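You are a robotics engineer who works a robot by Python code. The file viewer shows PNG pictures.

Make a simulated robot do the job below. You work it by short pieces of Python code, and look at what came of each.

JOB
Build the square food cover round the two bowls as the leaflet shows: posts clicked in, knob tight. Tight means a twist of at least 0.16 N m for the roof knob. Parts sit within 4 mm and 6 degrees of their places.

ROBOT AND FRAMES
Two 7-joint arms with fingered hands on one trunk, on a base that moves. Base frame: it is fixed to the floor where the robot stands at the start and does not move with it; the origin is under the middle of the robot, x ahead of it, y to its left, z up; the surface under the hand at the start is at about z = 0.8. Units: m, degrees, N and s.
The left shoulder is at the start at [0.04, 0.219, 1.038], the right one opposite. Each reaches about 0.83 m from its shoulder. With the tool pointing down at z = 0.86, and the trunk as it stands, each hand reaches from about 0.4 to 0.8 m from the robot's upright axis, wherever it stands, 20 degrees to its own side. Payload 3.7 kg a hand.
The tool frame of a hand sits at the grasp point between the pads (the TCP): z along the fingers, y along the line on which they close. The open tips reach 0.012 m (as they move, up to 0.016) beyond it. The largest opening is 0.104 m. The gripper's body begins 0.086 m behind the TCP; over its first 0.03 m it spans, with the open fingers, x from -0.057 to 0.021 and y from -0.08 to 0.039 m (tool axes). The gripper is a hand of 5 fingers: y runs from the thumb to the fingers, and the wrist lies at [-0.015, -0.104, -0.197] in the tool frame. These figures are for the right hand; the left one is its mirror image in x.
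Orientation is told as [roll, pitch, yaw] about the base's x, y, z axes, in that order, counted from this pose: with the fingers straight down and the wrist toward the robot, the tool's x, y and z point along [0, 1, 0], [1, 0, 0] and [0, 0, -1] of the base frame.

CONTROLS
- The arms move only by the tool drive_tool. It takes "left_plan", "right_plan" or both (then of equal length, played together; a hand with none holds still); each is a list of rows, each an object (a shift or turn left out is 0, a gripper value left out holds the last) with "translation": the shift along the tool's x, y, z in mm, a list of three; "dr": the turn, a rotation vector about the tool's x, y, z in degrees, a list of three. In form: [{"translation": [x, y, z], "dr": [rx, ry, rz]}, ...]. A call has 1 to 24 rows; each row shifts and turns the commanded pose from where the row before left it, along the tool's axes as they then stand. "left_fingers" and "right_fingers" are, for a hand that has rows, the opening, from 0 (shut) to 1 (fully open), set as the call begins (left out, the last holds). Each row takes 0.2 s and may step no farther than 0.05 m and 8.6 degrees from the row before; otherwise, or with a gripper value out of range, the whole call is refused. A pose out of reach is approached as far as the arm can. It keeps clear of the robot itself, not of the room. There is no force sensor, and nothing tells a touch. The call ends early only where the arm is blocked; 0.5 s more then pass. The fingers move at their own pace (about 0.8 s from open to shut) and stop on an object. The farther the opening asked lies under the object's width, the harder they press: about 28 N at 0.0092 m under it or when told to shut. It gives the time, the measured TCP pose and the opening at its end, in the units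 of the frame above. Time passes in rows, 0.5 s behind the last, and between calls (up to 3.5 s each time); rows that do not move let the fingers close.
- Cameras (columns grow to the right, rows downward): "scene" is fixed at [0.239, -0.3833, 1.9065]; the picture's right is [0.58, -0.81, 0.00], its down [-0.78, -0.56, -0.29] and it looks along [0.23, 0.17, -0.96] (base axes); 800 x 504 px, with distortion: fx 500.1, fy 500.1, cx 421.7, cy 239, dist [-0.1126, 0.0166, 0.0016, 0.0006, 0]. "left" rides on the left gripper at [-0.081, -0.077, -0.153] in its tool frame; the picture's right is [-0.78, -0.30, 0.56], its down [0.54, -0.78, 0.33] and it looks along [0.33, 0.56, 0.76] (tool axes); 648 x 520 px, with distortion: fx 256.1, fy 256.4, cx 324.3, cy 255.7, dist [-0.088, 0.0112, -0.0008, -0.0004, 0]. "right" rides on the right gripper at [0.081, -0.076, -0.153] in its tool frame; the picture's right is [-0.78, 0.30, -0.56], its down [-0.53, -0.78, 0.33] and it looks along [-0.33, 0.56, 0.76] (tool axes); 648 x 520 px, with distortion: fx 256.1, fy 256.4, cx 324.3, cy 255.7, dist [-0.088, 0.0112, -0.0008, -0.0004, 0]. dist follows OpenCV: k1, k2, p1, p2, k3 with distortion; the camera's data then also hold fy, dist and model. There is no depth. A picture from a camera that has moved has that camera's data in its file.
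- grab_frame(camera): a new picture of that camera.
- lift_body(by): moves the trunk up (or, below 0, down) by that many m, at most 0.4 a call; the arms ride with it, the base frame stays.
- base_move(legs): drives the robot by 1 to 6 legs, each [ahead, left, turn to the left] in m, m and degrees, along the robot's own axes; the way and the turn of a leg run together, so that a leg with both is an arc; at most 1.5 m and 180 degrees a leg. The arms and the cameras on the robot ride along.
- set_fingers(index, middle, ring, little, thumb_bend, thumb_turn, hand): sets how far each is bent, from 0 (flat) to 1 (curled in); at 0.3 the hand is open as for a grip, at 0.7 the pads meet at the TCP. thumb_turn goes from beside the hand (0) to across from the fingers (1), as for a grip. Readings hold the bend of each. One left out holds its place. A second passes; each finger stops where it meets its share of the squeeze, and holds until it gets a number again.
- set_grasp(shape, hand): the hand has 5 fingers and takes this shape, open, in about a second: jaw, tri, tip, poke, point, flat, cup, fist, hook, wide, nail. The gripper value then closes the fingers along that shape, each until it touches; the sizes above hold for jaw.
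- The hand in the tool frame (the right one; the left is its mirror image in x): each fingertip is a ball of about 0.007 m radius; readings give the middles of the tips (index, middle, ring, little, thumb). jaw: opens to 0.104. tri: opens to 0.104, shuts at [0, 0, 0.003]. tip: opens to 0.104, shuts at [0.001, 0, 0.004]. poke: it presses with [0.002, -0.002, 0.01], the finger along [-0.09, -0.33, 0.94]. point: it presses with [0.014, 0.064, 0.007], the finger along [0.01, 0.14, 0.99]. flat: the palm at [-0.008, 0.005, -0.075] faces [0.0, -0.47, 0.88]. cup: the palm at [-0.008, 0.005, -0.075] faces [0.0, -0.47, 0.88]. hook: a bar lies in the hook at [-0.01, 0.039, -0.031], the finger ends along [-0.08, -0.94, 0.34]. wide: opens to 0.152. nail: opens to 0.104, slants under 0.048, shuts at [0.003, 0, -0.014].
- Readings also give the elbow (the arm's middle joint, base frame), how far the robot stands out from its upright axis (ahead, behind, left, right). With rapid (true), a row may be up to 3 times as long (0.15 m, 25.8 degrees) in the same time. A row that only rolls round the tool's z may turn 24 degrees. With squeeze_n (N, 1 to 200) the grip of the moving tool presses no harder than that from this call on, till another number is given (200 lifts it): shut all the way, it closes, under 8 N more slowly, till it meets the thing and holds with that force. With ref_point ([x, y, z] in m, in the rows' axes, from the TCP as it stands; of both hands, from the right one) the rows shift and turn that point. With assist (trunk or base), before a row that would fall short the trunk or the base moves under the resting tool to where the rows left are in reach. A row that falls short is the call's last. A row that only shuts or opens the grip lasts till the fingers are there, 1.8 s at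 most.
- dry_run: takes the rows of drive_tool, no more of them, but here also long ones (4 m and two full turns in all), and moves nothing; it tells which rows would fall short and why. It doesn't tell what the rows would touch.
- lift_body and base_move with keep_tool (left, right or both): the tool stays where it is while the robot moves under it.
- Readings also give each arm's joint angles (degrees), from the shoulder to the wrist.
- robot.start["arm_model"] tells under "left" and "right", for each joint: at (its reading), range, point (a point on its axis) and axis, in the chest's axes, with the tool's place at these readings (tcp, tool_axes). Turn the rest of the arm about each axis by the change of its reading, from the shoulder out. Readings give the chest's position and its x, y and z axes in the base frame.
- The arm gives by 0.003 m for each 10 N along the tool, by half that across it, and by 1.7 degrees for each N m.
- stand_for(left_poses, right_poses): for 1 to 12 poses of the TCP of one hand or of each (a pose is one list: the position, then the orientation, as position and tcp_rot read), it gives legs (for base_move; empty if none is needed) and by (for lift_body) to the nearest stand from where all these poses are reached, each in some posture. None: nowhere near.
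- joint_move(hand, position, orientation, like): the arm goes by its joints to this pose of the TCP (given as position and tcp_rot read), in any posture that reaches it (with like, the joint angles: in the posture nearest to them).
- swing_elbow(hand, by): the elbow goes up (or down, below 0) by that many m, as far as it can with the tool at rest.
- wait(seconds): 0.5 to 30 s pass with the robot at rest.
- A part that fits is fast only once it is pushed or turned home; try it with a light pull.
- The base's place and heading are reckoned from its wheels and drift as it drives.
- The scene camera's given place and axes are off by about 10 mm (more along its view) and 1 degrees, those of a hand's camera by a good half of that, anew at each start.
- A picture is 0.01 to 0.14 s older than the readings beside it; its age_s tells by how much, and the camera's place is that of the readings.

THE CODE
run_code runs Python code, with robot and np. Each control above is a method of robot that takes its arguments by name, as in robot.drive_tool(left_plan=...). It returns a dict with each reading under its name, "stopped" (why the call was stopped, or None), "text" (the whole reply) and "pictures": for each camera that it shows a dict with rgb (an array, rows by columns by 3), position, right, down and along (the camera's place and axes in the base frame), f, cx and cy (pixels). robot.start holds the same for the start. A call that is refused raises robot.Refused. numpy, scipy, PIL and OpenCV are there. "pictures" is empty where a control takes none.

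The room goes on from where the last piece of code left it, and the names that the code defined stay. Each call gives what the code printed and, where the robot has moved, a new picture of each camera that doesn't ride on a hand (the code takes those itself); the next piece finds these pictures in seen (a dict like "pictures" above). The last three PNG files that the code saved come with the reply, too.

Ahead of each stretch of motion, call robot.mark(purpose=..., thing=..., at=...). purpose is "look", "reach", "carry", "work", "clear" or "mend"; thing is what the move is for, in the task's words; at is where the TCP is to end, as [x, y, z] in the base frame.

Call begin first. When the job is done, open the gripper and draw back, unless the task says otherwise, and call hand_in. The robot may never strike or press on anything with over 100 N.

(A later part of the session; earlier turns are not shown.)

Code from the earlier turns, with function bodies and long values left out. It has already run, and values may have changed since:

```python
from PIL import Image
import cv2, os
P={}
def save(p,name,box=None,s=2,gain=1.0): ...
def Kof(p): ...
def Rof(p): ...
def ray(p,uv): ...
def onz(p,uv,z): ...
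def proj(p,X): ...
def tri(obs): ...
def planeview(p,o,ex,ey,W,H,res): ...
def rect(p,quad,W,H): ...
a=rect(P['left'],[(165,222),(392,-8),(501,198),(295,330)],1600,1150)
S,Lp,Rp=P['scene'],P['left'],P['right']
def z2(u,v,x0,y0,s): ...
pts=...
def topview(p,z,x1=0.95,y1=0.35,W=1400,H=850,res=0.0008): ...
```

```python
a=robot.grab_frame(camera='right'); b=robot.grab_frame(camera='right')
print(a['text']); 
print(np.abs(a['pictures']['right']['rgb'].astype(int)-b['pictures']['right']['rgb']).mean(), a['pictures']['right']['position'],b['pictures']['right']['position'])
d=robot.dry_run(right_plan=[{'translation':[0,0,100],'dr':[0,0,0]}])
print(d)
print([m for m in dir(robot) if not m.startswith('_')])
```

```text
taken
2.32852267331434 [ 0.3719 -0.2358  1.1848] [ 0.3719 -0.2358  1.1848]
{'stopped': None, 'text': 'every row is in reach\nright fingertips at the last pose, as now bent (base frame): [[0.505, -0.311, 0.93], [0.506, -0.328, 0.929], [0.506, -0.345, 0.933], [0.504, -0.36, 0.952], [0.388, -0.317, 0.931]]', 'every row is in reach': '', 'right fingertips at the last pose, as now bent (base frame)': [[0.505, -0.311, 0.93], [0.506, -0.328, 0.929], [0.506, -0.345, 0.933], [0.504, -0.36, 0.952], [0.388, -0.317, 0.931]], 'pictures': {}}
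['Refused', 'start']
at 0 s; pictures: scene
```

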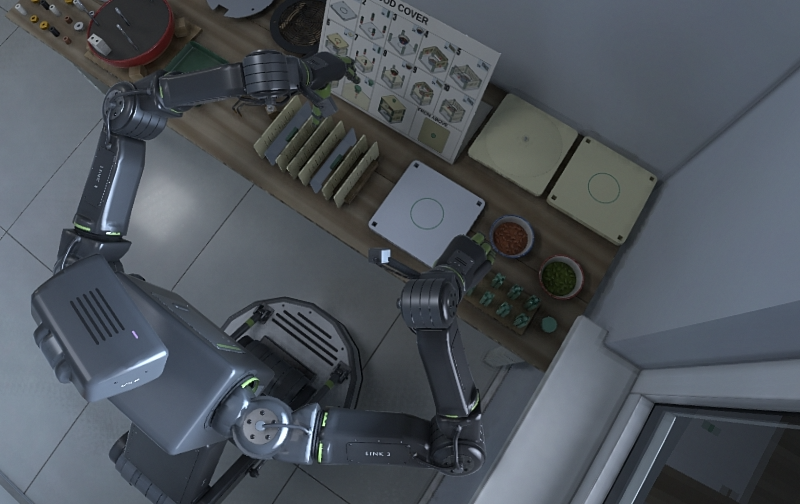

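```python
lib = r'''
import numpy as np, cv2, time, pickle
from PIL import Image
from scipy.spatial.transform import Rotation as Rot, Slerp
from scipy.optimize import least_squares
from scipy import ndimage as ndi
np.set_printoptions(precision=4,suppress=True,linewidth=170)
R0=np.array([[0,1,0],[1,0,0],[0,0,-1.]]).T
def Rrpy(rpy): return Rot.from_euler('xyz',rpy,degrees=True).as_matrix()@R0
def rpyof(R): return Rot.from_matrix(R@R0.T).as_euler('xyz',degrees=True)
def rv(v): return Rot.from_rotvec(v).as_matrix()
def Rz(d): return rv([0,0,np.radians(d)])
def Rx(d): return rv([np.radians(d),0,0])
def Ry(d): return rv([0,np.radians(d),0])
def campose(f,cal=None,fd=None):
    d=(CAL if cal is None else cal)[f['cam']]
    Rn=f['Rn']; pos=f['pn']+Rn.T@d[:3]; R=rv(d[3:6]).T@Rn
    fd=f.get('fd') if fd is None else fd
    if fd is not None and f['cam']!='scene':
        Q=rv(fd[3:]); pos=f['tp']+fd[:3]+Q@(pos-f['tp']); R=R@Q.T
    return pos,R
def pj(f,X,cal=None,fd=None):
    pos,R=campose(f,cal,fd)
    c=(np.asarray(X,float).reshape(-1,3)-pos)@R.T
    x=c[:,0]/c[:,2]; y=c[:,1]/c[:,2]; r2=x*x+y*y
    k1,k2,p1,p2,k3=f['dist']
    rad=1+k1*r2+k2*r2**2+k3*r2**3
    out=np.c_[f['f']*(x*rad+2*p1*x*y+p2*(r2+2*x*x))+f['cx'],f['fy']*(y*rad+p1*(r2+2*y*y)+2*p2*x*y)+f['cy']]
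    out[c[:,2]<=0]=-1e4
    return out
def ry(f,uv):
    K=np.array([[f['f'],0,f['cx']],[0,f['fy'],f['cy']],[0,0,1.]])
    n=cv2.undistortPointsIter(np.array(uv,float).reshape(-1,1,2),K,np.array(f['dist'],float),None,None,(3,100,1e-9)).reshape(-1,2)
    pos,R=campose(f); d=np.c_[n,np.ones(len(n))]@R
    return pos,d/np.linalg.norm(d,axis=1)[:,None]
def hit(f,uv,z=None,n=None,o=None):
    pos,d=ry(f,uv)
    if n is None: n=np.array([0,0,1.]); o=np.array([0,0,z])
    t=((np.array(o)-pos)@np.array(n))/(d@np.array(n))
    return (pos+d*t[:,None]).squeeze()
def tri(obs):
    A=np.zeros((3,3));b=np.zeros(3);L=[]
    for f,uv in obs:
        o,d=ry(f,uv);d=d[0];M=np.eye(3)-np.outer(d,d);A+=M;b+=M@o;L.append((M,o))
    X=np.linalg.solve(A,b)
    return X,[round(float(np.linalg.norm(M@(X-o)))*1000,1) for M,o in L]
def pview(f,o,ex,ey,W,H,res):
    u,v=np.meshgrid(np.arange(W),np.arange(H))
    X=np.array(o)+u.reshape(-1,1)*res*np.array(ex)+v.reshape(-1,1)*res*np.array(ey)
    q=pj(f,X).astype(np.float32)
    return cv2.remap(f['img'],q[:,0].reshape(H,W),q[:,1].reshape(H,W),cv2.INTER_CUBIC)
def tone(a,gain=None,gamma=0.8):
    if gain is None: gain=235/max(np.percentile(a,99.3),1)
    return (np.clip(a*gain/255,0,1)**gamma*255).astype(np.uint8).copy()
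class View:
    """virtual upright pinhole view from frame f toward point c, 'size' m wide at c"""
    def __init__(s,f,c,size,N=700,up=(0,0,1),gain=None,gamma=0.8,asp=1.0,sharp=0):
        s.f=f; s.pos,_=campose(f); a=np.array(c,float)-s.pos; D=np.linalg.norm(a); a/=D
        up=np.array(up,float)
        r=np.cross(a,up); r/=np.linalg.norm(r); dn=np.cross(a,r); s.R=np.array([r,dn,a]); s.F=N*D/size; s.W=N; s.H=int(N*asp)
        u,v=np.meshgrid(np.arange(s.W),np.arange(s.H))
        d=np.c_[(u.ravel()-s.W/2)/s.F,(v.ravel()-s.H/2)/s.F,np.ones(u.size)]@s.R
        q=pj(f,s.pos+d).astype(np.float32)
        im=f['img']
        if sharp: im=im+sharp*(im-cv2.GaussianBlur(im,(0,0),1.2))
        s.raw=cv2.remap(im,q[:,0].reshape(s.H,s.W),q[:,1].reshape(s.H,s.W),cv2.INTER_CUBIC)
        s.a=tone(s.raw,gain,gamma)
    def p(s,X):
        c=(np.asarray(X,float).reshape(-1,3)-s.pos)@s.R.T
        return c[:,:2]/c[:,2:]*s.F+[s.W/2,s.H/2]
    def uv(s,u,v): return pj(s.f,s.pos+np.array([(u-s.W/2)/s.F,(v-s.H/2)/s.F,1])@s.R)[0]
    def line(s,X,col=(255,0,0),closed=False):
        cv2.polylines(s.a,[np.round(s.p(X)*16).astype(np.int32)],closed,col,1,cv2.LINE_AA,4); return s
    def lines(s,L,col=(255,0,0)):
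        for X in L: s.line(X,col)
        return s
    def dots(s,X,col=(255,255,0),r=2):
        for q in s.p(X): cv2.circle(s.a,tuple(int(t) for t in np.round(q*16)),r*16,col,-1 if r<3 else 1,cv2.LINE_AA,4)
        return s
    def ball(s,X,rad=0.007,col=(0,255,255)):
        for x in np.asarray(X).reshape(-1,3):
            q=s.p(x)[0]; cv2.circle(s.a,tuple(int(t) for t in np.round(q*16)),int(16*rad*s.F/np.linalg.norm(x-s.pos)),col,1,cv2.LINE_AA,4)
        return s
def out(name,*vs,cols=None):
    A=[v.a if isinstance(v,View) else v for v in vs]
    cols=cols or len(A); H=max(a.shape[0] for a in A); W=max(a.shape[1] for a in A)
    rows=(len(A)+cols-1)//cols; C=np.zeros((rows*H,cols*W,3),np.uint8)
    for i,a in enumerate(A): C[(i//cols)*H:(i//cols)*H+a.shape[0],(i%cols)*W:(i%cols)*W+a.shape[1]]=a
    Image.fromarray(C).save(name)
def full(f,s=2): return tone(cv2.resize(f['img'],None,fx=s,fy=s,interpolation=cv2.INTER_CUBIC))
def boxl(c,R,h):
    c=np.array(c,float); h=np.array(h,float); L=[]
    for ax in range(3):
        o=[i for i in range(3) if i!=ax]
        for a in(-1,1):
            for b in(-1,1):
                p=np.zeros((2,3)); p[:,o[0]]=a; p[:,o[1]]=b; p[:,ax]=[-1,1]; L.append(c+(p*h)@R.T)
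    return L
def circ(c,r,R=np.eye(3),n=72):
    t=np.linspace(0,2*np.pi,n+1); return np.array(c)+np.c_[r*np.cos(t),r*np.sin(t),0*t]@R.T
def snap(cam,n=6):
    ims=[]
    for i in range(n):
        p=robot.grab_frame(camera=cam)['pictures'][cam]; ims.append(p['rgb'].astype(np.float32))
    R=np.array([p['right'],p['down'],p['along']],float); u,s_,vt=np.linalg.svd(R)
    f={k:p[k] for k in('f','fy','cx','cy','dist')}
    f.update(cam=cam,img=np.mean(ims,0).astype(np.float32),Rn=u@vt,pn=np.array(p['position'],float),id=len(FR),st={k:v for k,v in ST.items() if k not in('pictures','text','arm_model')})
    if cam!='scene':
        f['tp']=np.array(ST[cam+'_position']); f['tR']=Rrpy(ST[cam+'_tcp_rot'])
    FR.append(f); return f
'''
open('lib.py','w').write(lib); exec(lib)
CAL={c:np.zeros(6) for c in('scene','left','right')}
FR=[]; ST=dict(robot.start)
S0,L0,R0f=snap('scene',16),snap('left',16),snap('right',16)
def tips(f,h):
    st=f['st']; return np.array(st[h+'_position'])+np.array(st[h+'_fingertips'])@Rrpy(st[h+'_tcp_rot']).T
out('a.png',View(L0,L0['tp']+[0,0,0.02],0.2,800,up=(0,0,1)).ball(tips(L0,'left')),View(R0f,R0f['tp']+[0,0,0.02],0.2,800).ball(tips(R0f,'right')))
out('b.png',View(R0f,[0.5,-0.38,0.85],0.2,800,up=(1,0,0),sharp=1.5),View(S0,[0.5,-0.42,0.85],0.25,800,up=(1,0,0)))
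out('c.png',View(S0,L0['tp']+[-0.05,0,0.1],0.35,800,up=(1,0,0)).ball(tips(L0,'left')),View(S0,R0f['tp']+[-0.05,0,0.1],0.35,800,up=(1,0,0)).ball(tips(R0f,'right')))
```

```text
at 0 s; pictures: a.png, b.png, c.png
```

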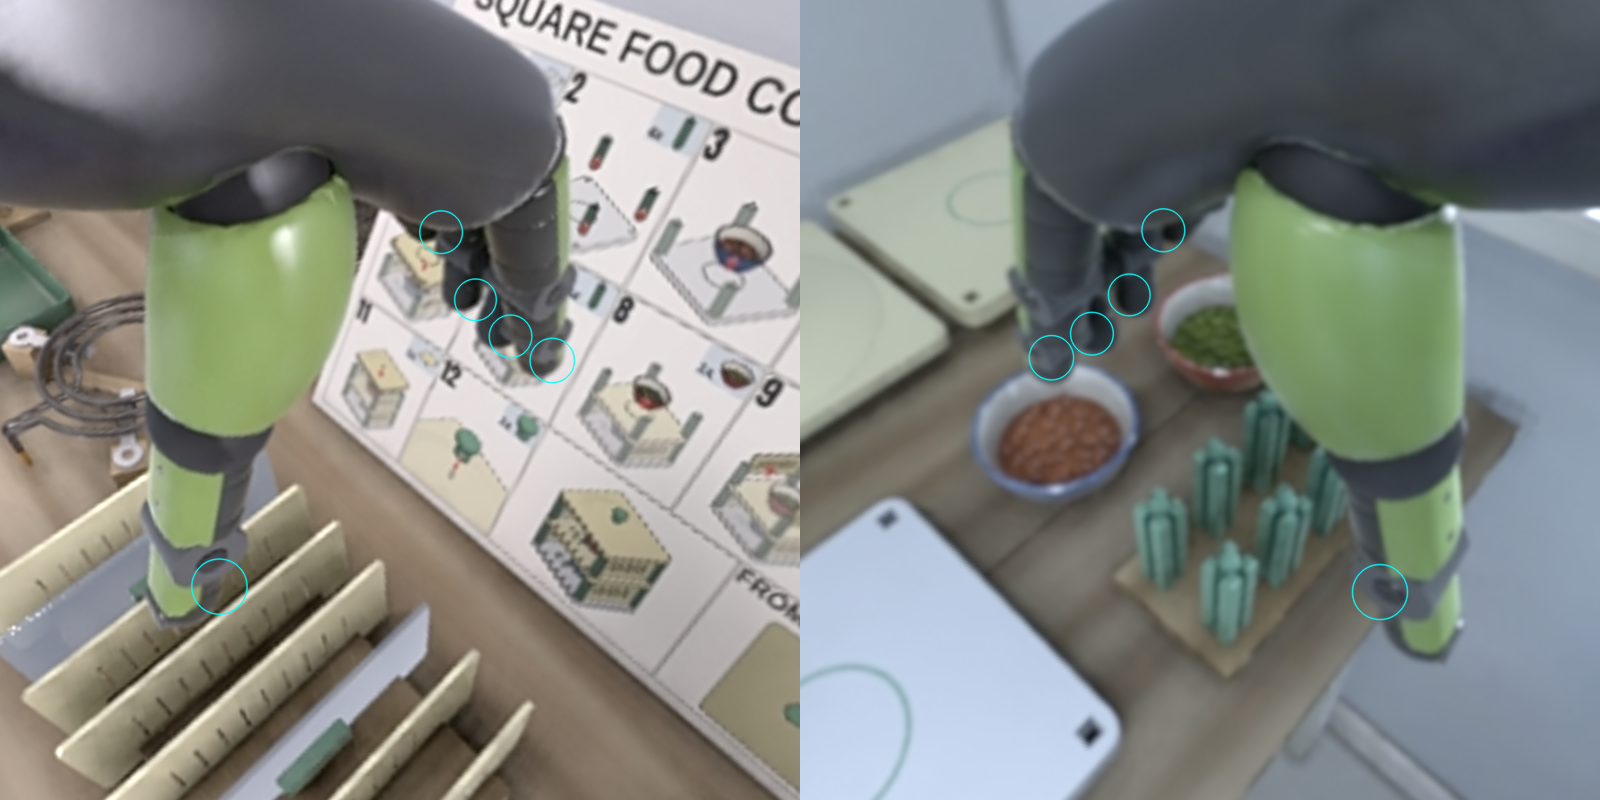

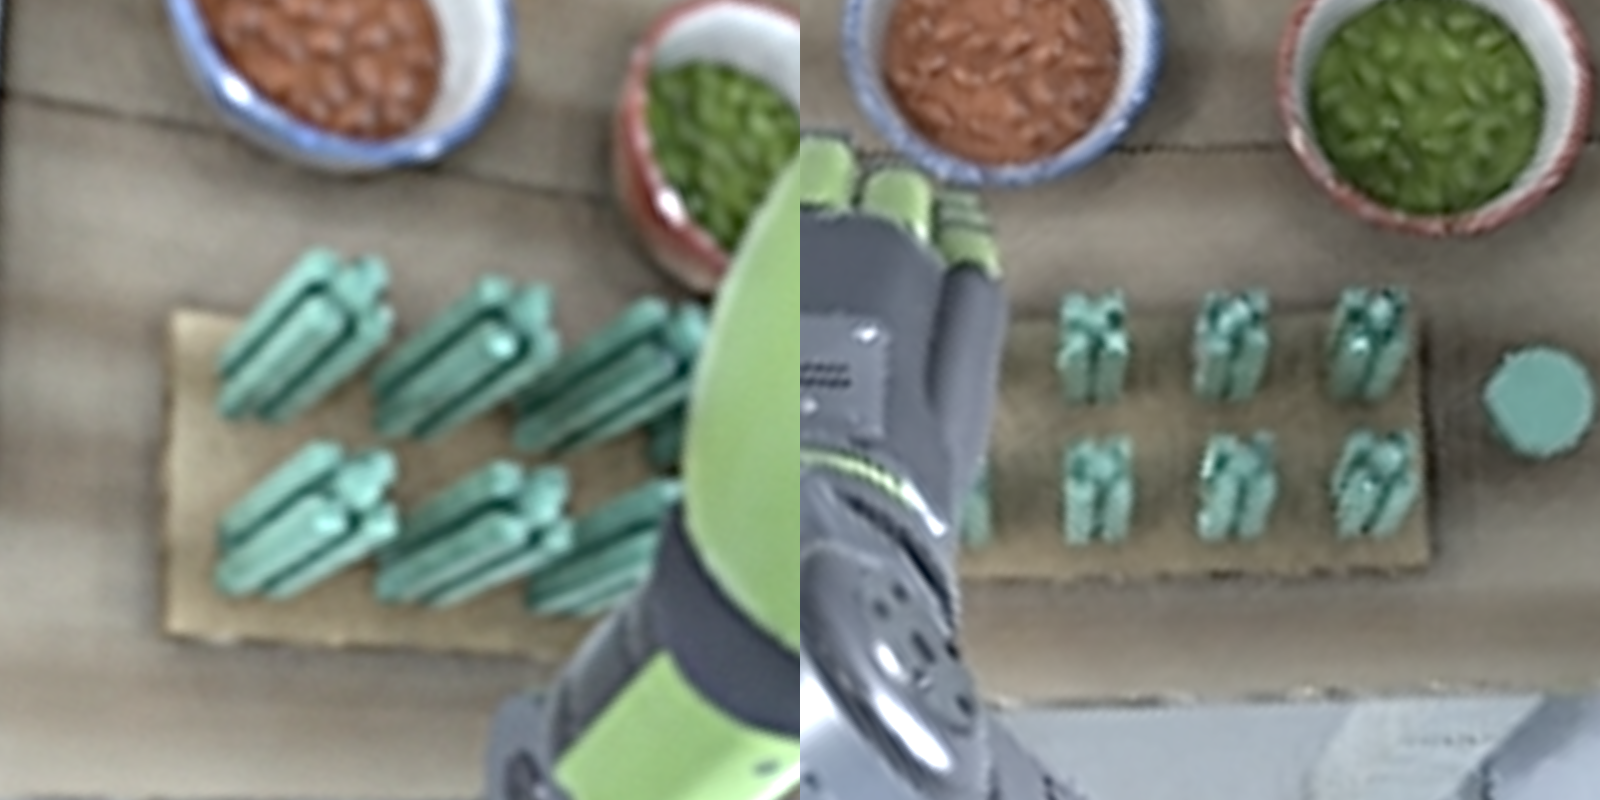

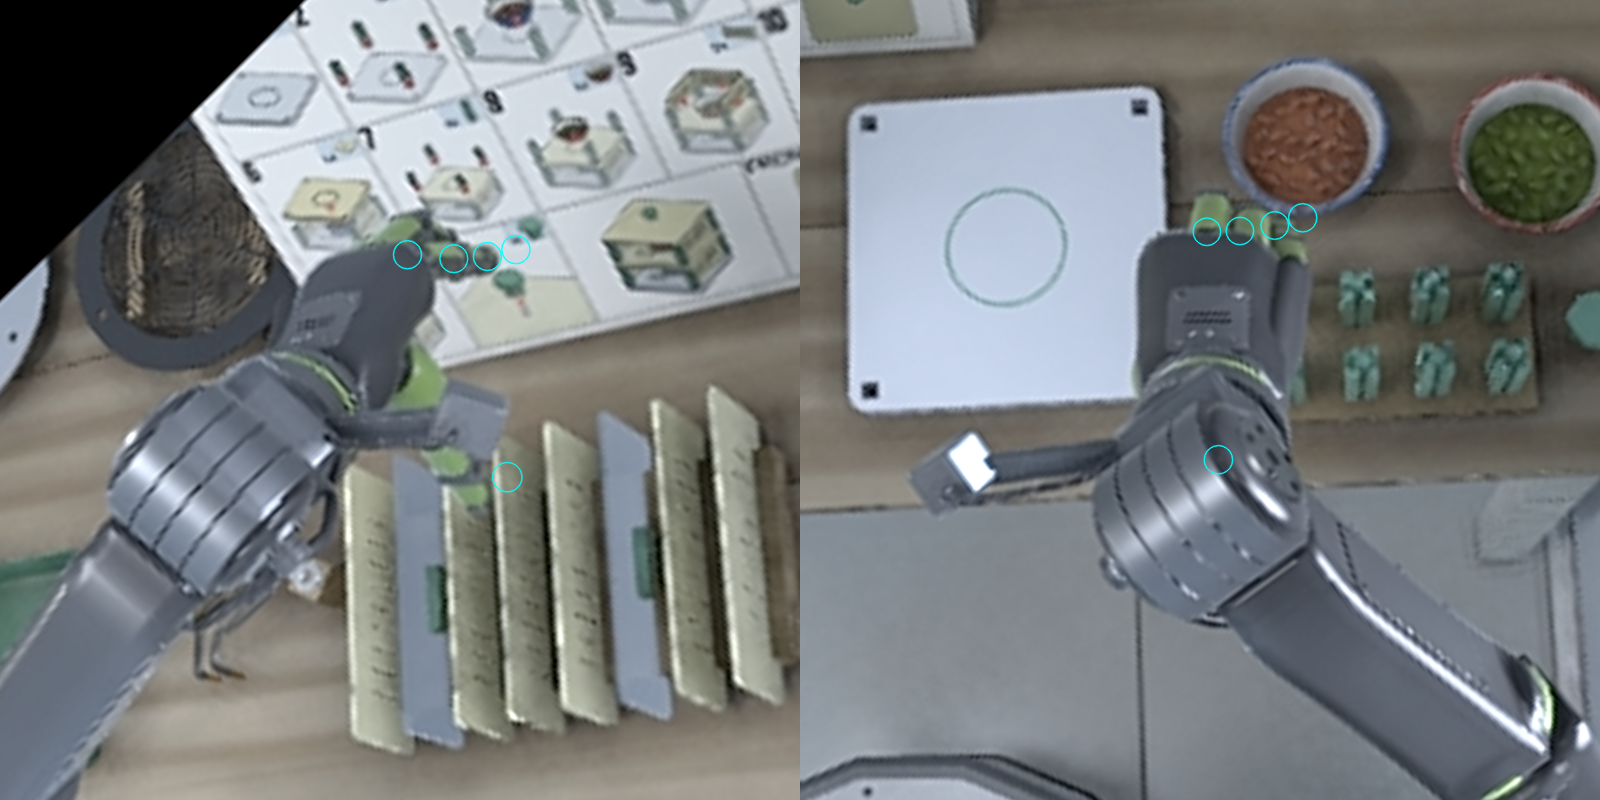

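```python
lib2 = r'''
def gray(a): return a@np.array([0.33,0.34,0.33],np.float32)
CORN=np.array([[1,1],[1,-1],[-1,1],[-1,-1]])  # FL FR NL NR
def plate_holes(q,hs): return np.array(q[:3])+np.c_[CORN*hs,np.zeros(4)]@Rz(q[3]).T
def find_hole(f,X,win=0.011,res=0.0002,frac=0.45,iters=3):
    X=np.array(X,float); N=int(2*win/res)+1
    for it in range(iters):
        u=pj(f,X)[0]
        if not(6<u[0]<f['img'].shape[1]-6 and 6<u[1]<f['img'].shape[0]-6): return None
        g=gray(pview(f,X-[win,win,0],[1,0,0],[0,1,0],N,N,res))
        bg=np.percentile(g,75); gs=ndi.gaussian_filter(g,3); dk=np.percentile(g,10)
        if dk>0.75*bg: return None
        m=g<bg-frac*(bg-dk); lab,n=ndi.label(m)
        if n==0: return None
        cs=ndi.center_of_mass(m,lab,range(1,n+1)); ar=ndi.sum(m,lab,range(1,n+1))*res*res
        sc=[(np.hypot(c[0]-N/2,c[1]-N/2) if 5e-5<a<1.9e-4 else 1e9) for c,a in zip(cs,ar)]
        k=int(np.argmin(sc))
        if sc[k]>1e8: return None
        X=X+[(cs[k][1]-(N-1)/2)*res,(cs[k][0]-(N-1)/2)*res,0]
    mm=lab==k+1
    if mm[0].any() or mm[-1].any() or mm[:,0].any() or mm[:,-1].any(): return None
    return pj(f,X)[0],np.sqrt(ar[k])
def samp(f,uv,ch=None):
    g=f['img']; uv=np.asarray(uv,np.float32)
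    v=cv2.remap(g,uv[...,0].copy(),uv[...,1].copy(),cv2.INTER_CUBIC)
    return v
def edge_search(f,X,T,rng=3.0,mode='edge',w=(0.33,0.34,0.33),sign=0,minc=4,step=0.1):
    """X pts, T tangents. returns ok, uv, normal. normal = image tangent rotated (tx,ty)->(ty,-tx)"""
    u=pj(f,X); t=pj(f,X+T*1e-4)-u; t/=np.linalg.norm(t,axis=1)[:,None]+1e-12; n=np.c_[t[:,1],-t[:,0]]
    s=np.arange(-rng-2,rng+2+1e-6,step)
    G=np.mean([samp(f,u[:,None]+s[None,:,None]*n[:,None]+k*t[:,None]) for k in(-1,0,1)],0)@np.array(w,np.float32)
    if mode=='edge':
        D=ndi.gaussian_filter1d(G,0.5/step,axis=1,order=1)/step
        D=np.abs(D) if sign==0 else D*sign
    else: D=ndi.gaussian_filter1d(G,0.8/step,axis=1,order=2)/step**2*(sign or 1)
    m=int(2/step); k=np.argmax(D[:,m:-m],1)+m; c=D[np.arange(len(k)),k]
    H,W=f['img'].shape[:2]
    ok=(c>minc)&(k>m)&(k<len(s)-m-1)&(u[:,0]>5)&(u[:,0]<W-5)&(u[:,1]>5)&(u[:,1]<H-5)
    return ok,u+s[k][:,None]*n,n
class BA:
    def __init__(s): s.P={}; s.pri={}; s.obs={}
    def add(s,name,v,sig=None,mu=None):
        s.P[name]=np.array(v,float)
        if sig is not None: s.pri[name]=(np.array(v if mu is None else mu,float),np.array(sig,float)*np.ones(len(v)))
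    def ob(s,key,f,deps,fn,uv,n=None,sig=0.3):
        s.obs[(f['id'],key)]=(f,deps,fn,np.array(uv,float).reshape(-1,2),n,sig)
        k='fd%d'%f['id']
        if f['cam']!='scene' and k not in s.P: s.add(k,np.zeros(6),[FDP]*3+[np.radians(FDR)]*3)
    def r1(s,o):
        f,deps,fn,uv,n,sig=o
        e=pj(f,fn(*[s.P[d] for d in deps]),{f['cam']:s.P[f['cam']]},s.P.get('fd%d'%f['id']))-uv
        return ((e*n).sum(1) if n is not None else e.ravel())/sig
    def solve(s,iters=8,fix=(),verbose=True,c=2.0):
        names=[k for k in s.P if k not in fix]; off={}; N=0
        for k in names: off[k]=N; N+=len(s.P[k])
        for it in range(iters):
            H=np.zeros((N,N)); g=np.zeros(N)
            for k,(mu,sg) in s.pri.items():
                if k in off:
                    i=np.arange(len(mu))+off[k]; H[i,i]+=1/sg**2; g[i]+=(s.P[k]-mu)/sg**2
            for o in s.obs.values():
                f=o[0]; ds=[d for d in list(o[1])+[f['cam'],'fd%d'%f['id']] if d in off]
                if not ds: continue
                r=s.r1(o); J=[]; idx=[]
                for d in ds:
                    for j in range(len(s.P[d])):
                        s.P[d][j]+=1e-6; J.append((s.r1(o)-r)/1e-6); s.P[d][j]-=1e-6; idx.append(off[d]+j)
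                J=np.array(J).T; w=1/(1+(r/c)**2) if it>1 or s.warm else np.ones(len(r))
                H[np.ix_(idx,idx)]+=J.T@(J*w[:,None]); g[idx]+=J.T@(w*r)
            H+=np.eye(N)*1e-6
            dx=-np.linalg.solve(H,g)
            for k in names: s.P[k]+=dx[off[k]:off[k]+len(s.P[k])]
        C=np.sqrt(np.diag(np.linalg.inv(H))); s.sd={k:C[off[k]:off[k]+len(s.P[k])] for k in names}
        for cam in CAL: CAL[cam]=s.P[cam].copy()
        for f in FR:
            if 'fd%d'%f['id'] in s.P: f['fd']=s.P['fd%d'%f['id']].copy()
        if verbose:
            for cam in CAL:
                if cam in off: print(cam,s.P[cam][:3]*1000,np.degrees(s.P[cam][3:]),'+-',(s.sd[cam][:3]*1000).round(1),np.degrees(s.sd[cam][3:]).round(2))
    warm=False
    def report(s,ids=None):
        d={}
        for (i,key),o in s.obs.items():
            if ids is None or i in ids: d.setdefault((i,o[0]['cam']),{}).setdefault(key.split('#')[0],[]).extend(s.r1(o)*o[5])
        for k,v in d.items(): print(k,{a:(len(b),round(float(np.sqrt(np.median(np.square(b))))*1.48,2)) for a,b in v.items()})
FDP,FDR=0.0003,0.08
def obs_plate(B,f,name,holes=(0,1,2,3),ring=True,win=0.011,rng=3,sig=0.2):
    q=B.P[name]; got=[]
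    for i in holes:
        r=find_hole(f,plate_holes(q,B.P['dims'][0])[i],win)
        if r is not None:
            B.ob(name+'h#%d'%i,f,[name,'dims'],lambda q,d,i=i:plate_holes(q,d[0])[i],r[0],None,sig); got.append((i,round(r[1]*1000,1)))
    if ring:
        t=np.linspace(0,2*np.pi,36,endpoint=False); U=np.c_[np.cos(t),np.sin(t),0*t]; T=np.c_[-np.sin(t),np.cos(t),0*t]
        ok,uv,n=edge_search(f,q[:3]+U*B.P['dims'][1],T,rng,'ridge',(1,0,0),1,3)
        col=samp(f,uv[None])[0]; ok&=(gray(col)>50)&(col[:,1]>col[:,0]+3)
        if ok.sum()>8: B.ob(name+'r',f,[name,'dims'],lambda q,d,U=U[ok]:q[:3]+U*d[1]+[0,0,0.0002],uv[ok],n[ok],sig*1.7); got.append(('ring',int(ok.sum())))
    return got
'''
open('lib2.py','w').write(lib2); exec(lib2)
B=BA()
B.add('scene',np.zeros(6),[0.007,0.007,0.012]+[np.radians(0.7)]*3)
for c in('left','right'): B.add(c,np.zeros(6),[0.004]*3+[np.radians(0.45)]*3)
B.add('dims',[0.085,0.0375],[0.01,0.01])
B.add('base',[0.558,-0.174,0.83,1.0],[1,1,1,30]); B.add('mid',[0.836,-0.475,0.85,1.0],[1,1,1,30])
fm={'scene':S0,'left':L0,'right':R0f}
man={('base',0):'bFL',('base',1):'bFR',('base',2):'bNL',('mid',2):'mNL',('mid',0):'mFL'}
for (nm,i),k in man.items():
    for f,(p,uv) in zip((S0,L0,R0f),pts[k]):
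        B.ob(nm+'h#%d'%i,f,[nm,'dims'],lambda q,d,i=i:plate_holes(q,d[0])[i],uv,None,0.4)
B.ob('baseh#3',R0f,['base','dims'],lambda q,d:plate_holes(q,d[0])[3],z2(431,595,0,0,2),None,0.4)
B.ob('midh#1',S0,['mid','dims'],lambda q,d:plate_holes(q,d[0])[1],z2(1059,543,440,70,5),None,0.4)
B.ob('midh#3',S0,['mid','dims'],lambda q,d:plate_holes(q,d[0])[3],z2(901,837,440,70,5),None,0.4)
B.solve(); print(B.P['base'],B.P['mid'],B.P['dims'])
for f in(S0,L0,R0f):
    print(f['cam'],obs_plate(B,f,'base',holes=(0,1,2,3) if f is R0f else (0,1,2)),obs_plate(B,f,'mid',holes=(0,1,2,3) if f is S0 else (0,2),ring=f is not R0f))
B.solve(); print(B.P['base'],B.sd['base'],B.P['mid'],B.P['dims']); B.report()
# leaflet corners
print(tri([(S0,z2(915,988,300,0,6)),(L0,z2(1001,396,0,0,2)),(R0f,z2(450,310,0,0,2))]))
print(tri([(S0,z2(800,815,300,0,6)),(L0,z2(896,407,0,0,2)),(R0f,z2(400,213,0,0,2))]))
print(tri([(S0,z2(347,530,300,0,6)),(L0,z2(657,560,0,0,2))]))
print(tri([(S0,z2(620,232,300,0,6)),(L0,z2(590,338,0,0,2))]))
```

```text
scene [-0.3115 -0.2526  0.5868] [-0.3056  0.3008  0.4709] +- [ 5.5  5.8 10.1] [0.3  0.29 0.29]
left [-1.7548  0.7431 -2.8157] [-0.2801 -0.0659  0.0842] +- [3.2 3.  3.2] [0.25 0.32 0.28]
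right [-0.368   0.2114  3.3674] [0.1415 0.0842 0.0516] +- [3.  3.2 2.9] [0.28 0.25 0.29]
[ 0.559  -0.1768  0.8279  1.5972] [ 0.8401 -0.4797  0.8493  1.6277] [0.0865 0.0375]
scene [(0, np.float64(10.7)), (1, np.float64(10.7)), (2, np.float64(10.4)), ('ring', 36)] [(0, np.float64(10.6)), (1, np.float64(10.3)), (2, np.float64(10.5)), (3, np.float64(10.4)), ('ring', 36)]
left [(0, np.float64(10.5)), (1, np.float64(10.5)), (2, np.float64(10.3)), ('ring', 36)] [(0, np.float64(10.5)), (2, np.float64(8.9))]
right [(0, np.float64(10.5)), (1, np.float64(10.5)), (2, np.float64(10.2)), (3, np.float64(10.2)), ('ring', 36)] [(2, np.float64(11.0))]
scene [-2.71   -3.831  -0.3773] [-0.6121  0.5063  0.3587] +- [4.2 4.7 9.8] [0.23 0.2  0.27]
left [-1.0727  0.5059 -2.3473] [-0.2976  0.2181  0.055 ] +- [3.1 2.8 3.1] [0.2  0.22 0.24]
right [0.1517 1.0741 3.0843] [ 0.0034  0.2887 -0.2621] +- [2.8 3.1 2.8] [0.22 0.18 0.25]
[ 0.5582 -0.1796  0.8267  1.7281] [0.0033 0.0029 0.006  0.2854] [ 0.8399 -0.4825  0.8486  1.6516] [0.0868 0.0371]
(0, 'scene') {'baseh': (6, 0.08), 'midh': (8, 0.11), 'baser': (36, 0.05), 'midr': (36, 0.09)}
(1, 'left') {'baseh': (6, 0.14), 'midh': (4, 0.08), 'baser': (36, 0.06)}
(2, 'right') {'baseh': (8, 0.13), 'midh': (4, 0.03), 'baser': (36, 0.07)}
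(array([ 0.6998, -0.1559,  0.812 ]), [0.5, 0.5, 0.8])
(array([ 0.7184, -0.086 ,  0.8515]), [0.4, 0.3, 0.3])
(array([0.7181, 0.137 , 0.8558]), [0.3, 0.3])
(array([0.807 , 0.0584, 1.005 ]), [1.5, 1.5])
at 0 s; pictures: none, as the robot has not moved
```

```python
v1=View(R0f,[0.49,-0.36,0.85],0.12,800,sharp=1.5); v2=View(S0,[0.49,-0.39,0.85],0.14,800,up=(1,0,0),sharp=0.7)
out('a.png',v1,v2)
v3=View(L0,[0.54,0.07,0.85],0.26,800,up=(1,0,0)); v4=View(R0f,[0.54,0.03,0.85],0.24,800,sharp=1)
out('b.png',v3,v4)
v5=View(L0,[0.78,-0.33,0.84],0.25,800); v6=View(R0f,[0.76,-0.3,0.84],0.27,800,sharp=1)
out('c.png',v5,v6)
```

```text
at 0 s; pictures: a.png, b.png, c.png
```

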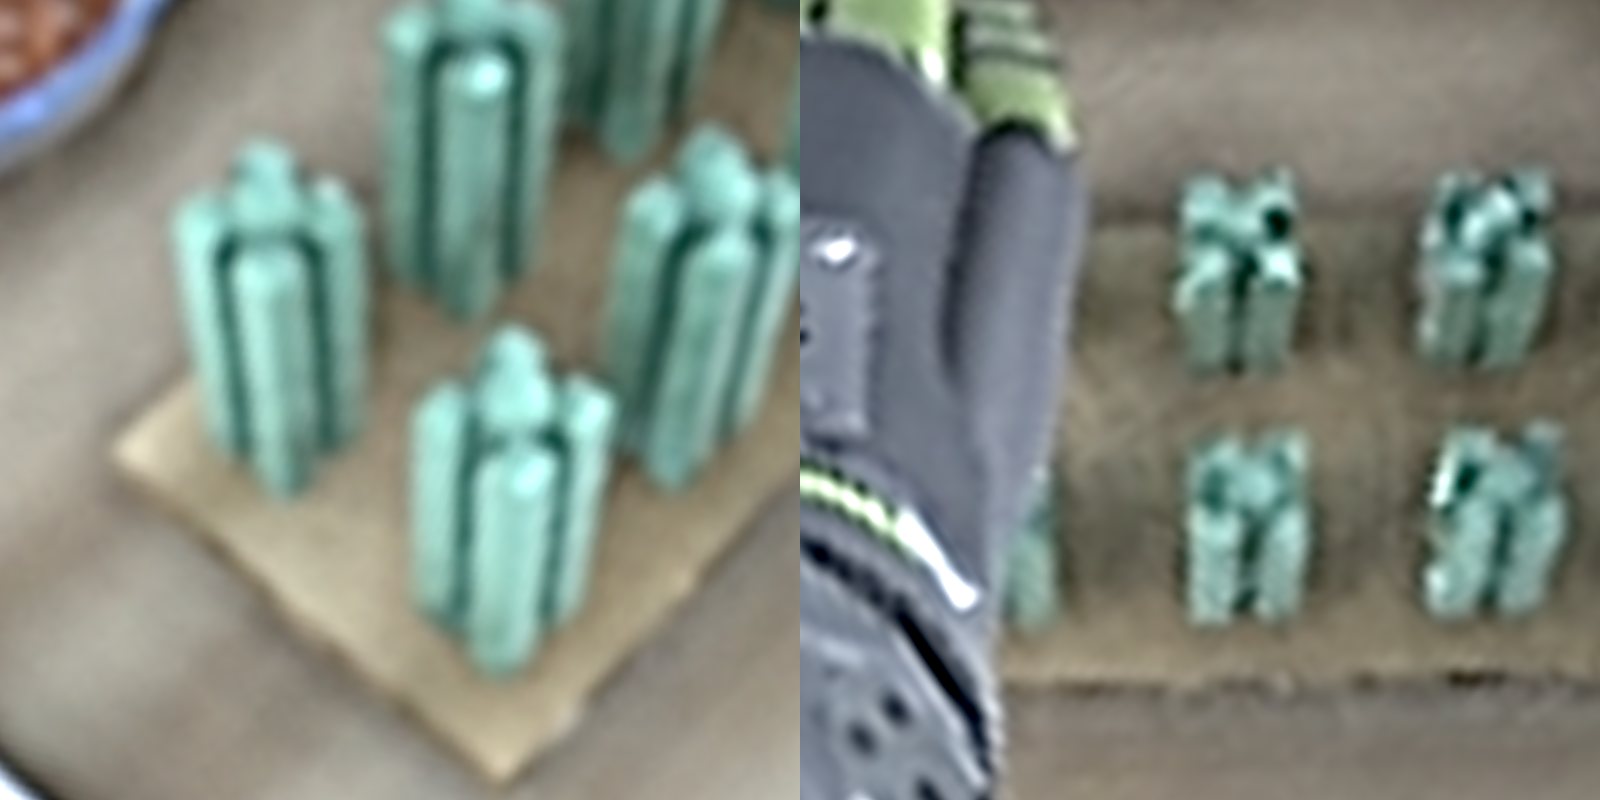

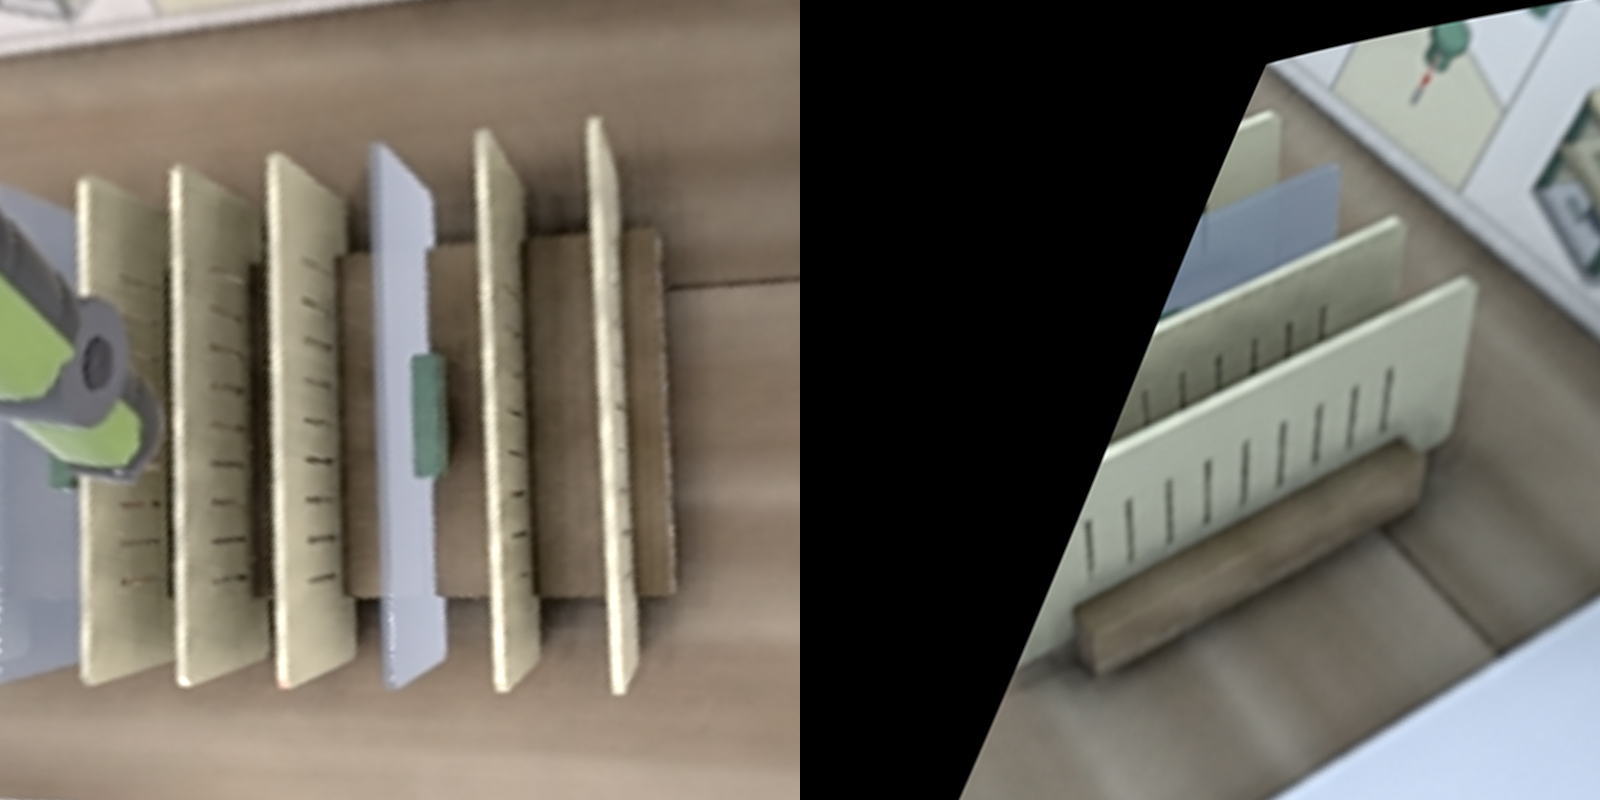

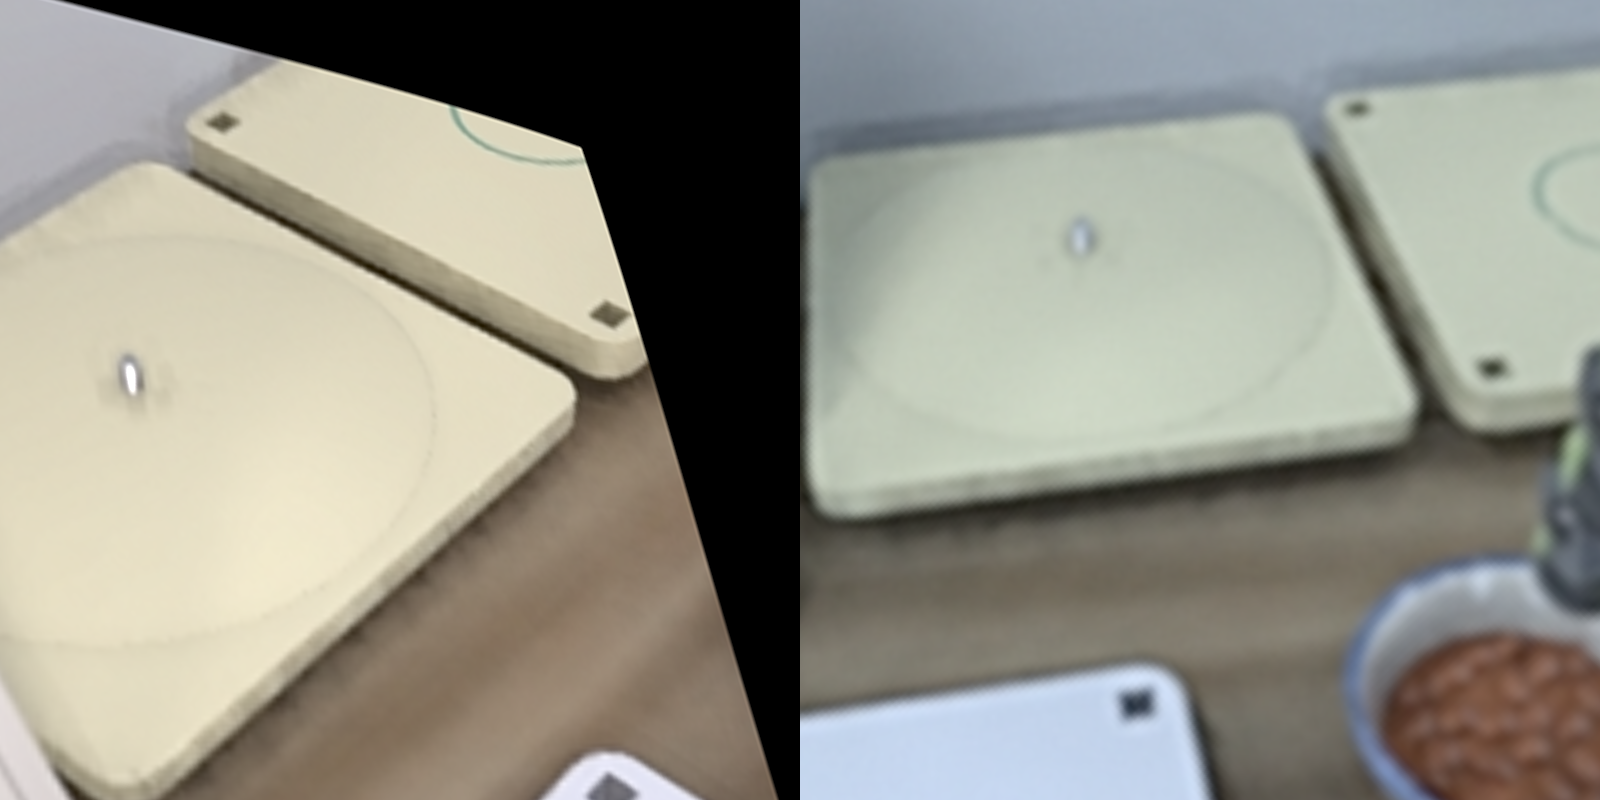

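```python
print('table seam/edge', tri([(L0,v3.uv(672,288)),(R0f,v4.uv(1385-800,533))]))
print('post peg near2',tri([(R0f,v1.uv(713,150)),(S0,v2.uv(1252-800,483))]))
print('rack far-left bottom corner of post near2',tri([(R0f,v1.uv(665,492)),(S0,v2.uv(1190-800,625))]))
print('rib top near2',tri([(R0f,v1.uv(718,250)),(S0,v2.uv(1215-800,530))]))
print('wall1 far top',tri([(L0,v3.uv(594,120)),(R0f,v4.uv(1467-800,280))]),'wall2',tri([(L0,v3.uv(483,132)),(R0f,v4.uv(1396-800,219))]),'door',tri([(L0,v3.uv(377,144)),(R0f,v4.uv(1336-800,166))]))
print('wall1 far bottom',tri([(L0,v3.uv(620,180)),(R0f,v4.uv(1449-800,437))]))
print('stud top',tri([(L0,v5.uv(130,357)),(R0f,v6.uv(1081-800,220))]))
# table plane by photo-consistency
for (x,y) in [(0.58,-0.04),(0.70,-0.25),(0.43,-0.08)]:
    res=[]
    for z in np.arange(0.79,0.83,0.002):
        A=[gray(pview(f,[x-0.02,y-0.03,z],[1,0,0],[0,1,0],40,50,0.001)) for f in(S0,L0,R0f)]
        A=[a-cv2.GaussianBlur(a,(0,0),5) for a in A]; A=[cv2.GaussianBlur(a,(0,0),1.2) for a in A]; A=[(a-a.mean())/a.std() for a in A]
        res.append(((A[0]*A[1]).mean()+(A[0]*A[2]).mean()+(A[1]*A[2]).mean())/3)
    print(x,y,0.79+0.002*np.argmax(res),np.max(res))
def rsq(c,yaw,h,r=0.01,n=6):
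    P=[]
    for k,(sx,sy) in enumerate([(1,1),(-1,1),(-1,-1),(1,-1)]):
        t=np.radians(np.linspace(90*k,90*k+90,n)); P+=list(np.c_[sx*(h-r)+r*np.cos(t),sy*(h-r)+r*np.sin(t),0*t])
    P.append(P[0]); return np.array(c)+np.array(P)@Rz(yaw).T
m=B.P['mid']; b=B.P['base']
roof=np.array([0.834,-0.269,0.84,1.65])
vs=[View(L0,[0.78,-0.33,0.84],0.25,800),View(R0f,[0.76,-0.3,0.84],0.27,800,sharp=1),View(S0,[0.78,-0.37,0.84],0.48,800,up=(1,0,0)),View(R0f,[0.52,-0.2,0.82],0.3,800,sharp=1)]
for v in vs:
    v.line(rsq(m[:3],m[3],0.1005)).line(rsq(m[:3]-[0,0,0.02],m[3],0.1005),(0,0,255))
    v.line(rsq(roof[:3],roof[3],0.1005)).line(rsq(roof[:3]-[0,0,0.012],roof[3],0.1005),(0,0,255))
    v.line(rsq(b[:3],b[3],0.1005))
out('a.png',*vs,cols=2)
```

```text
table seam/edge (array([ 0.5799, -0.0154,  0.808 ]), [0.2, 0.2])
post peg near2 (array([ 0.4659, -0.3977,  0.9005]), [1.9, 1.9])
rack far-left bottom corner of post near2 (array([ 0.4571, -0.3884,  0.8202]), [1.3, 1.3])
rib top near2 (array([ 0.4594, -0.3919,  0.8898]), [1.1, 1.1])
wall1 far top (array([0.6167, 0.0038, 0.8819]), [0.6, 0.6]) wall2 (array([0.6154, 0.0363, 0.8826]), [0.9, 0.9]) door (array([0.6155, 0.0689, 0.8813]), [0.1, 0.1])
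wall1 far bottom (array([0.617 , 0.001 , 0.8155]), [0.0, 0.0])
stud top (array([ 0.8328, -0.2685,  0.8673]), [0.0, 0.0])
0.58 -0.04 0.81 0.88397884
0.7 -0.25 0.808 0.81538695
0.43 -0.08 0.808 0.92599386
at 0 s; pictures: a.png
```

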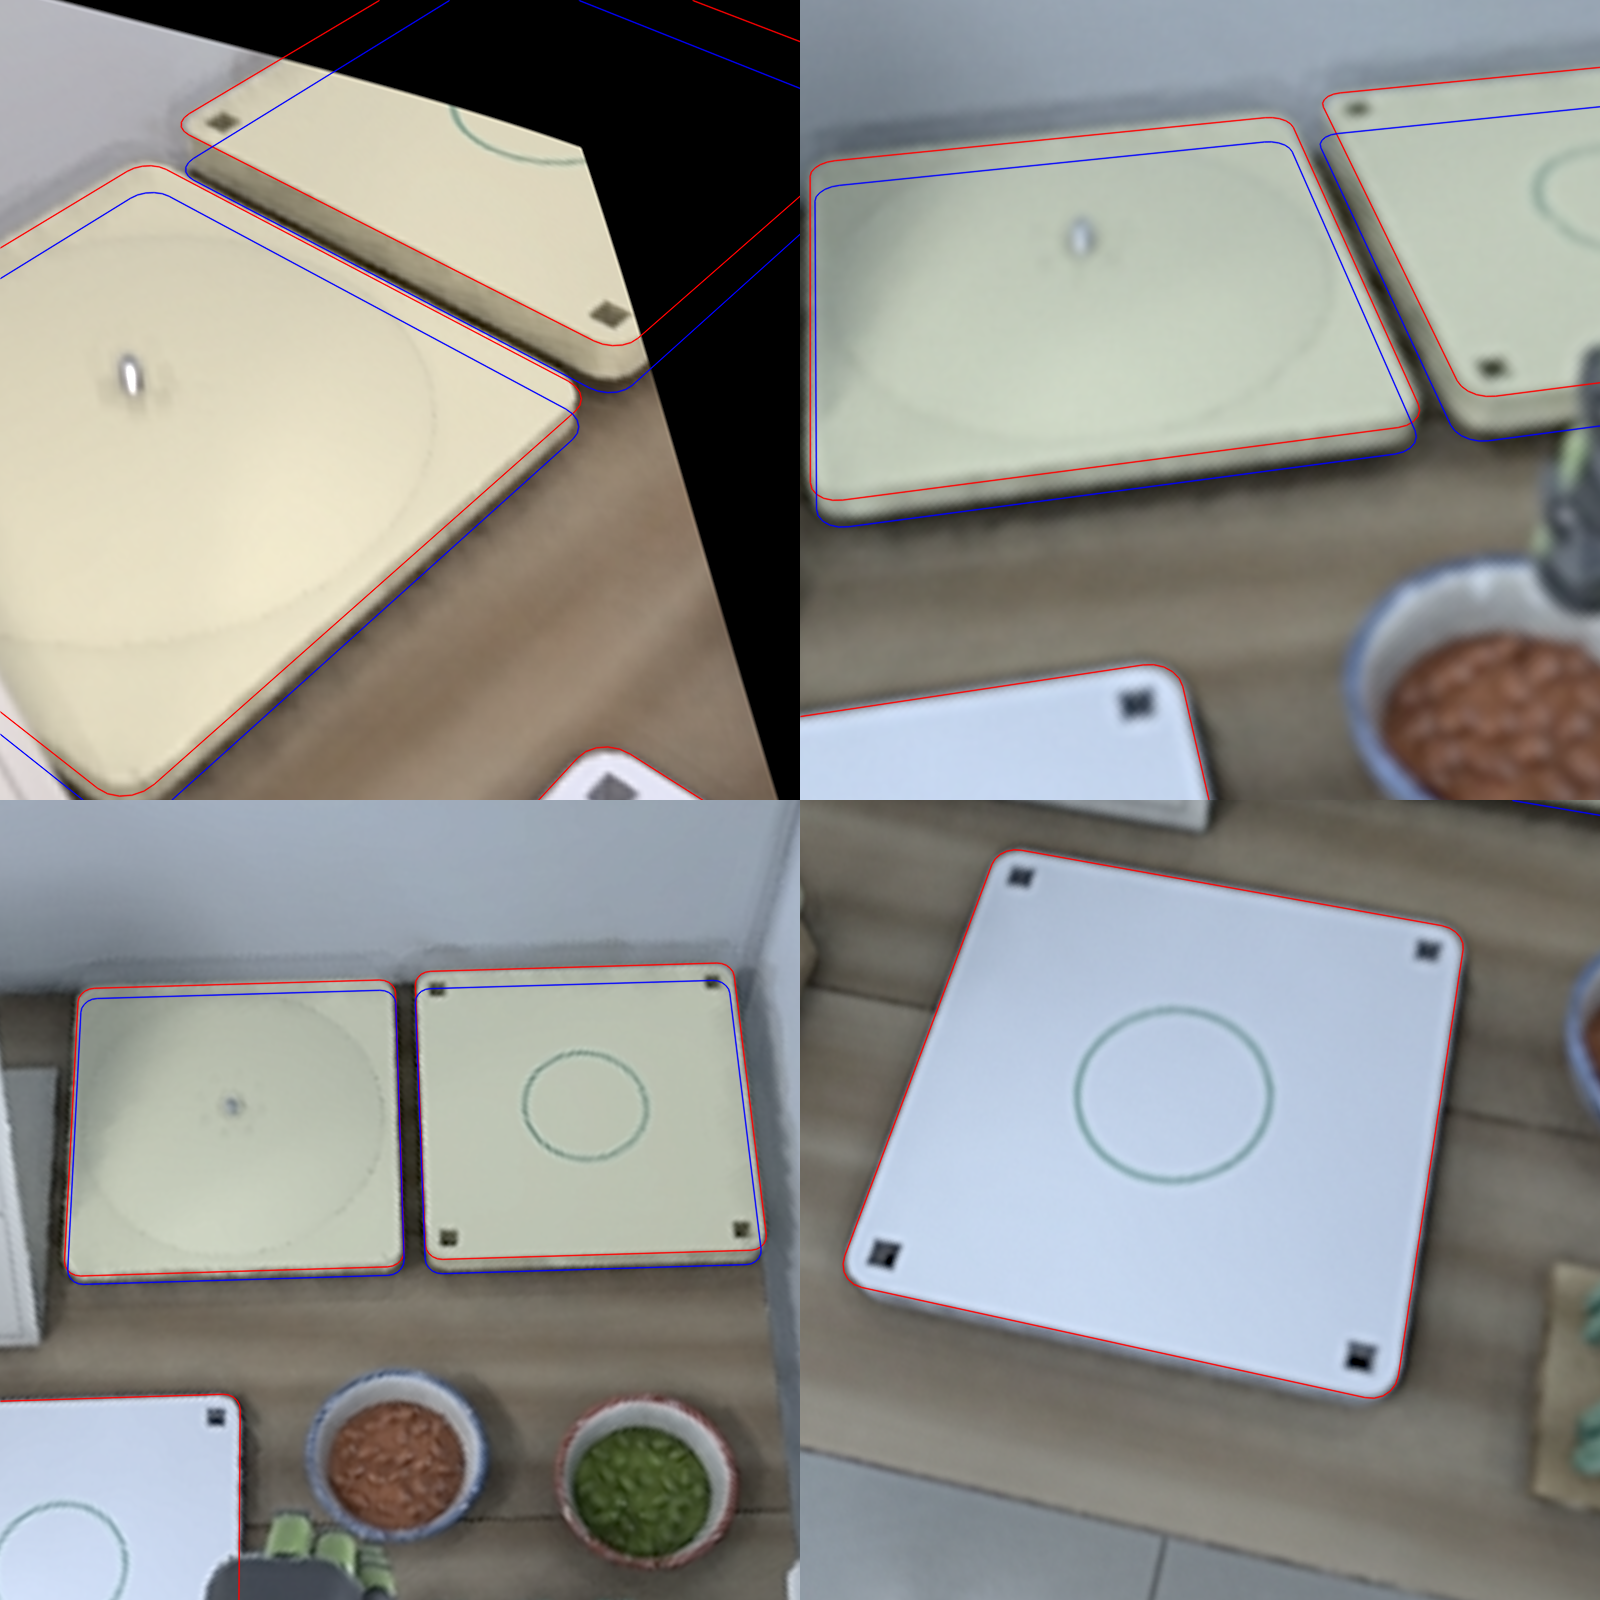

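```python
va=View(S0,[0.35,-0.6,0.9],0.7,800,up=(1,0,0)); vb=View(R0f,[0.35,-0.6,0.9],0.8,800)
out('a.png',va,vb)
AM=robot.start['arm_model']
def fk(h,q,chest=None):
    m=AM[h]; R=np.eye(3); t=np.zeros(3); P=[]
    for i in range(7):
        p=np.array(m['point'][i]); a=np.array(m['axis'][i]); a=a/np.linalg.norm(a)
        P.append(R@p+t)
        Q=rv(a*np.radians(q[i]-m['at'][i])); t=t+R@(p-Q@p); R=R@Q
    ch=np.array(ST['chest position'] if chest is None else chest)
    return R@np.array(m['tcp'])+t+ch, R@np.array(m['tool_axes']).T, np.array(P)+ch
def ik(h,p,R,q0,chest=None,wq=0.0003,elb=None):
    rng=np.array(AM[h]['range']); q0=np.clip(np.array(q0,float),rng[:,0]+1.1,rng[:,1]-1.1)
    def r(q):
        a,b,P=fk(h,q,chest)
        e=[(a-p)*100,Rot.from_matrix(b@R.T).as_rotvec()*20,(q-q0)*wq]
        if elb is not None: e.append([(P[3][2]-elb)*1])
        return np.concatenate(e)
    s=least_squares(r,q0,bounds=(rng[:,0]+1,rng[:,1]-1))
    a,b,P=fk(h,s.x,chest)
    return s.x,np.linalg.norm(a-p),np.degrees(np.linalg.norm(Rot.from_matrix(b@R.T).as_rotvec())),P
for h in('left','right'): print(fk(h,ST[h+'_joint angles']))
```

```text
(array([0.5864, 0.0546, 1.0586]), array([[ 0.0005,  1.    ,  0.0034],
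       [ 1.    , -0.0005, -0.0033],
       [-0.0033,  0.0034, -1.    ]]), array([[0.041 , 0.1505, 1.0373],
       [0.041 , 0.219 , 1.0372],
       [0.1262, 0.2478, 1.0682],
       [0.3294, 0.2963, 1.146 ],
       [0.3889, 0.2316, 1.1841],
       [0.4813, 0.0702, 1.2554],
       [0.5146, 0.0701, 1.2116]]))
(array([ 0.4473, -0.3163,  1.035 ]), array([[ 0.0008,  1.    ,  0.0043],
       [ 1.    , -0.0008, -0.0011],
       [-0.0011,  0.0043, -1.    ]]), array([[ 0.041 , -0.1508,  1.0377],
       [ 0.041 , -0.2193,  1.0377],
       [ 0.0871, -0.3021,  1.0295],
       [ 0.2075, -0.4897,  1.0247],
       [ 0.2599, -0.4484,  1.0936],
       [ 0.342 , -0.3311,  1.2318],
       [ 0.3753, -0.3311,  1.188 ]]))
at 0 s; pictures: a.png
```

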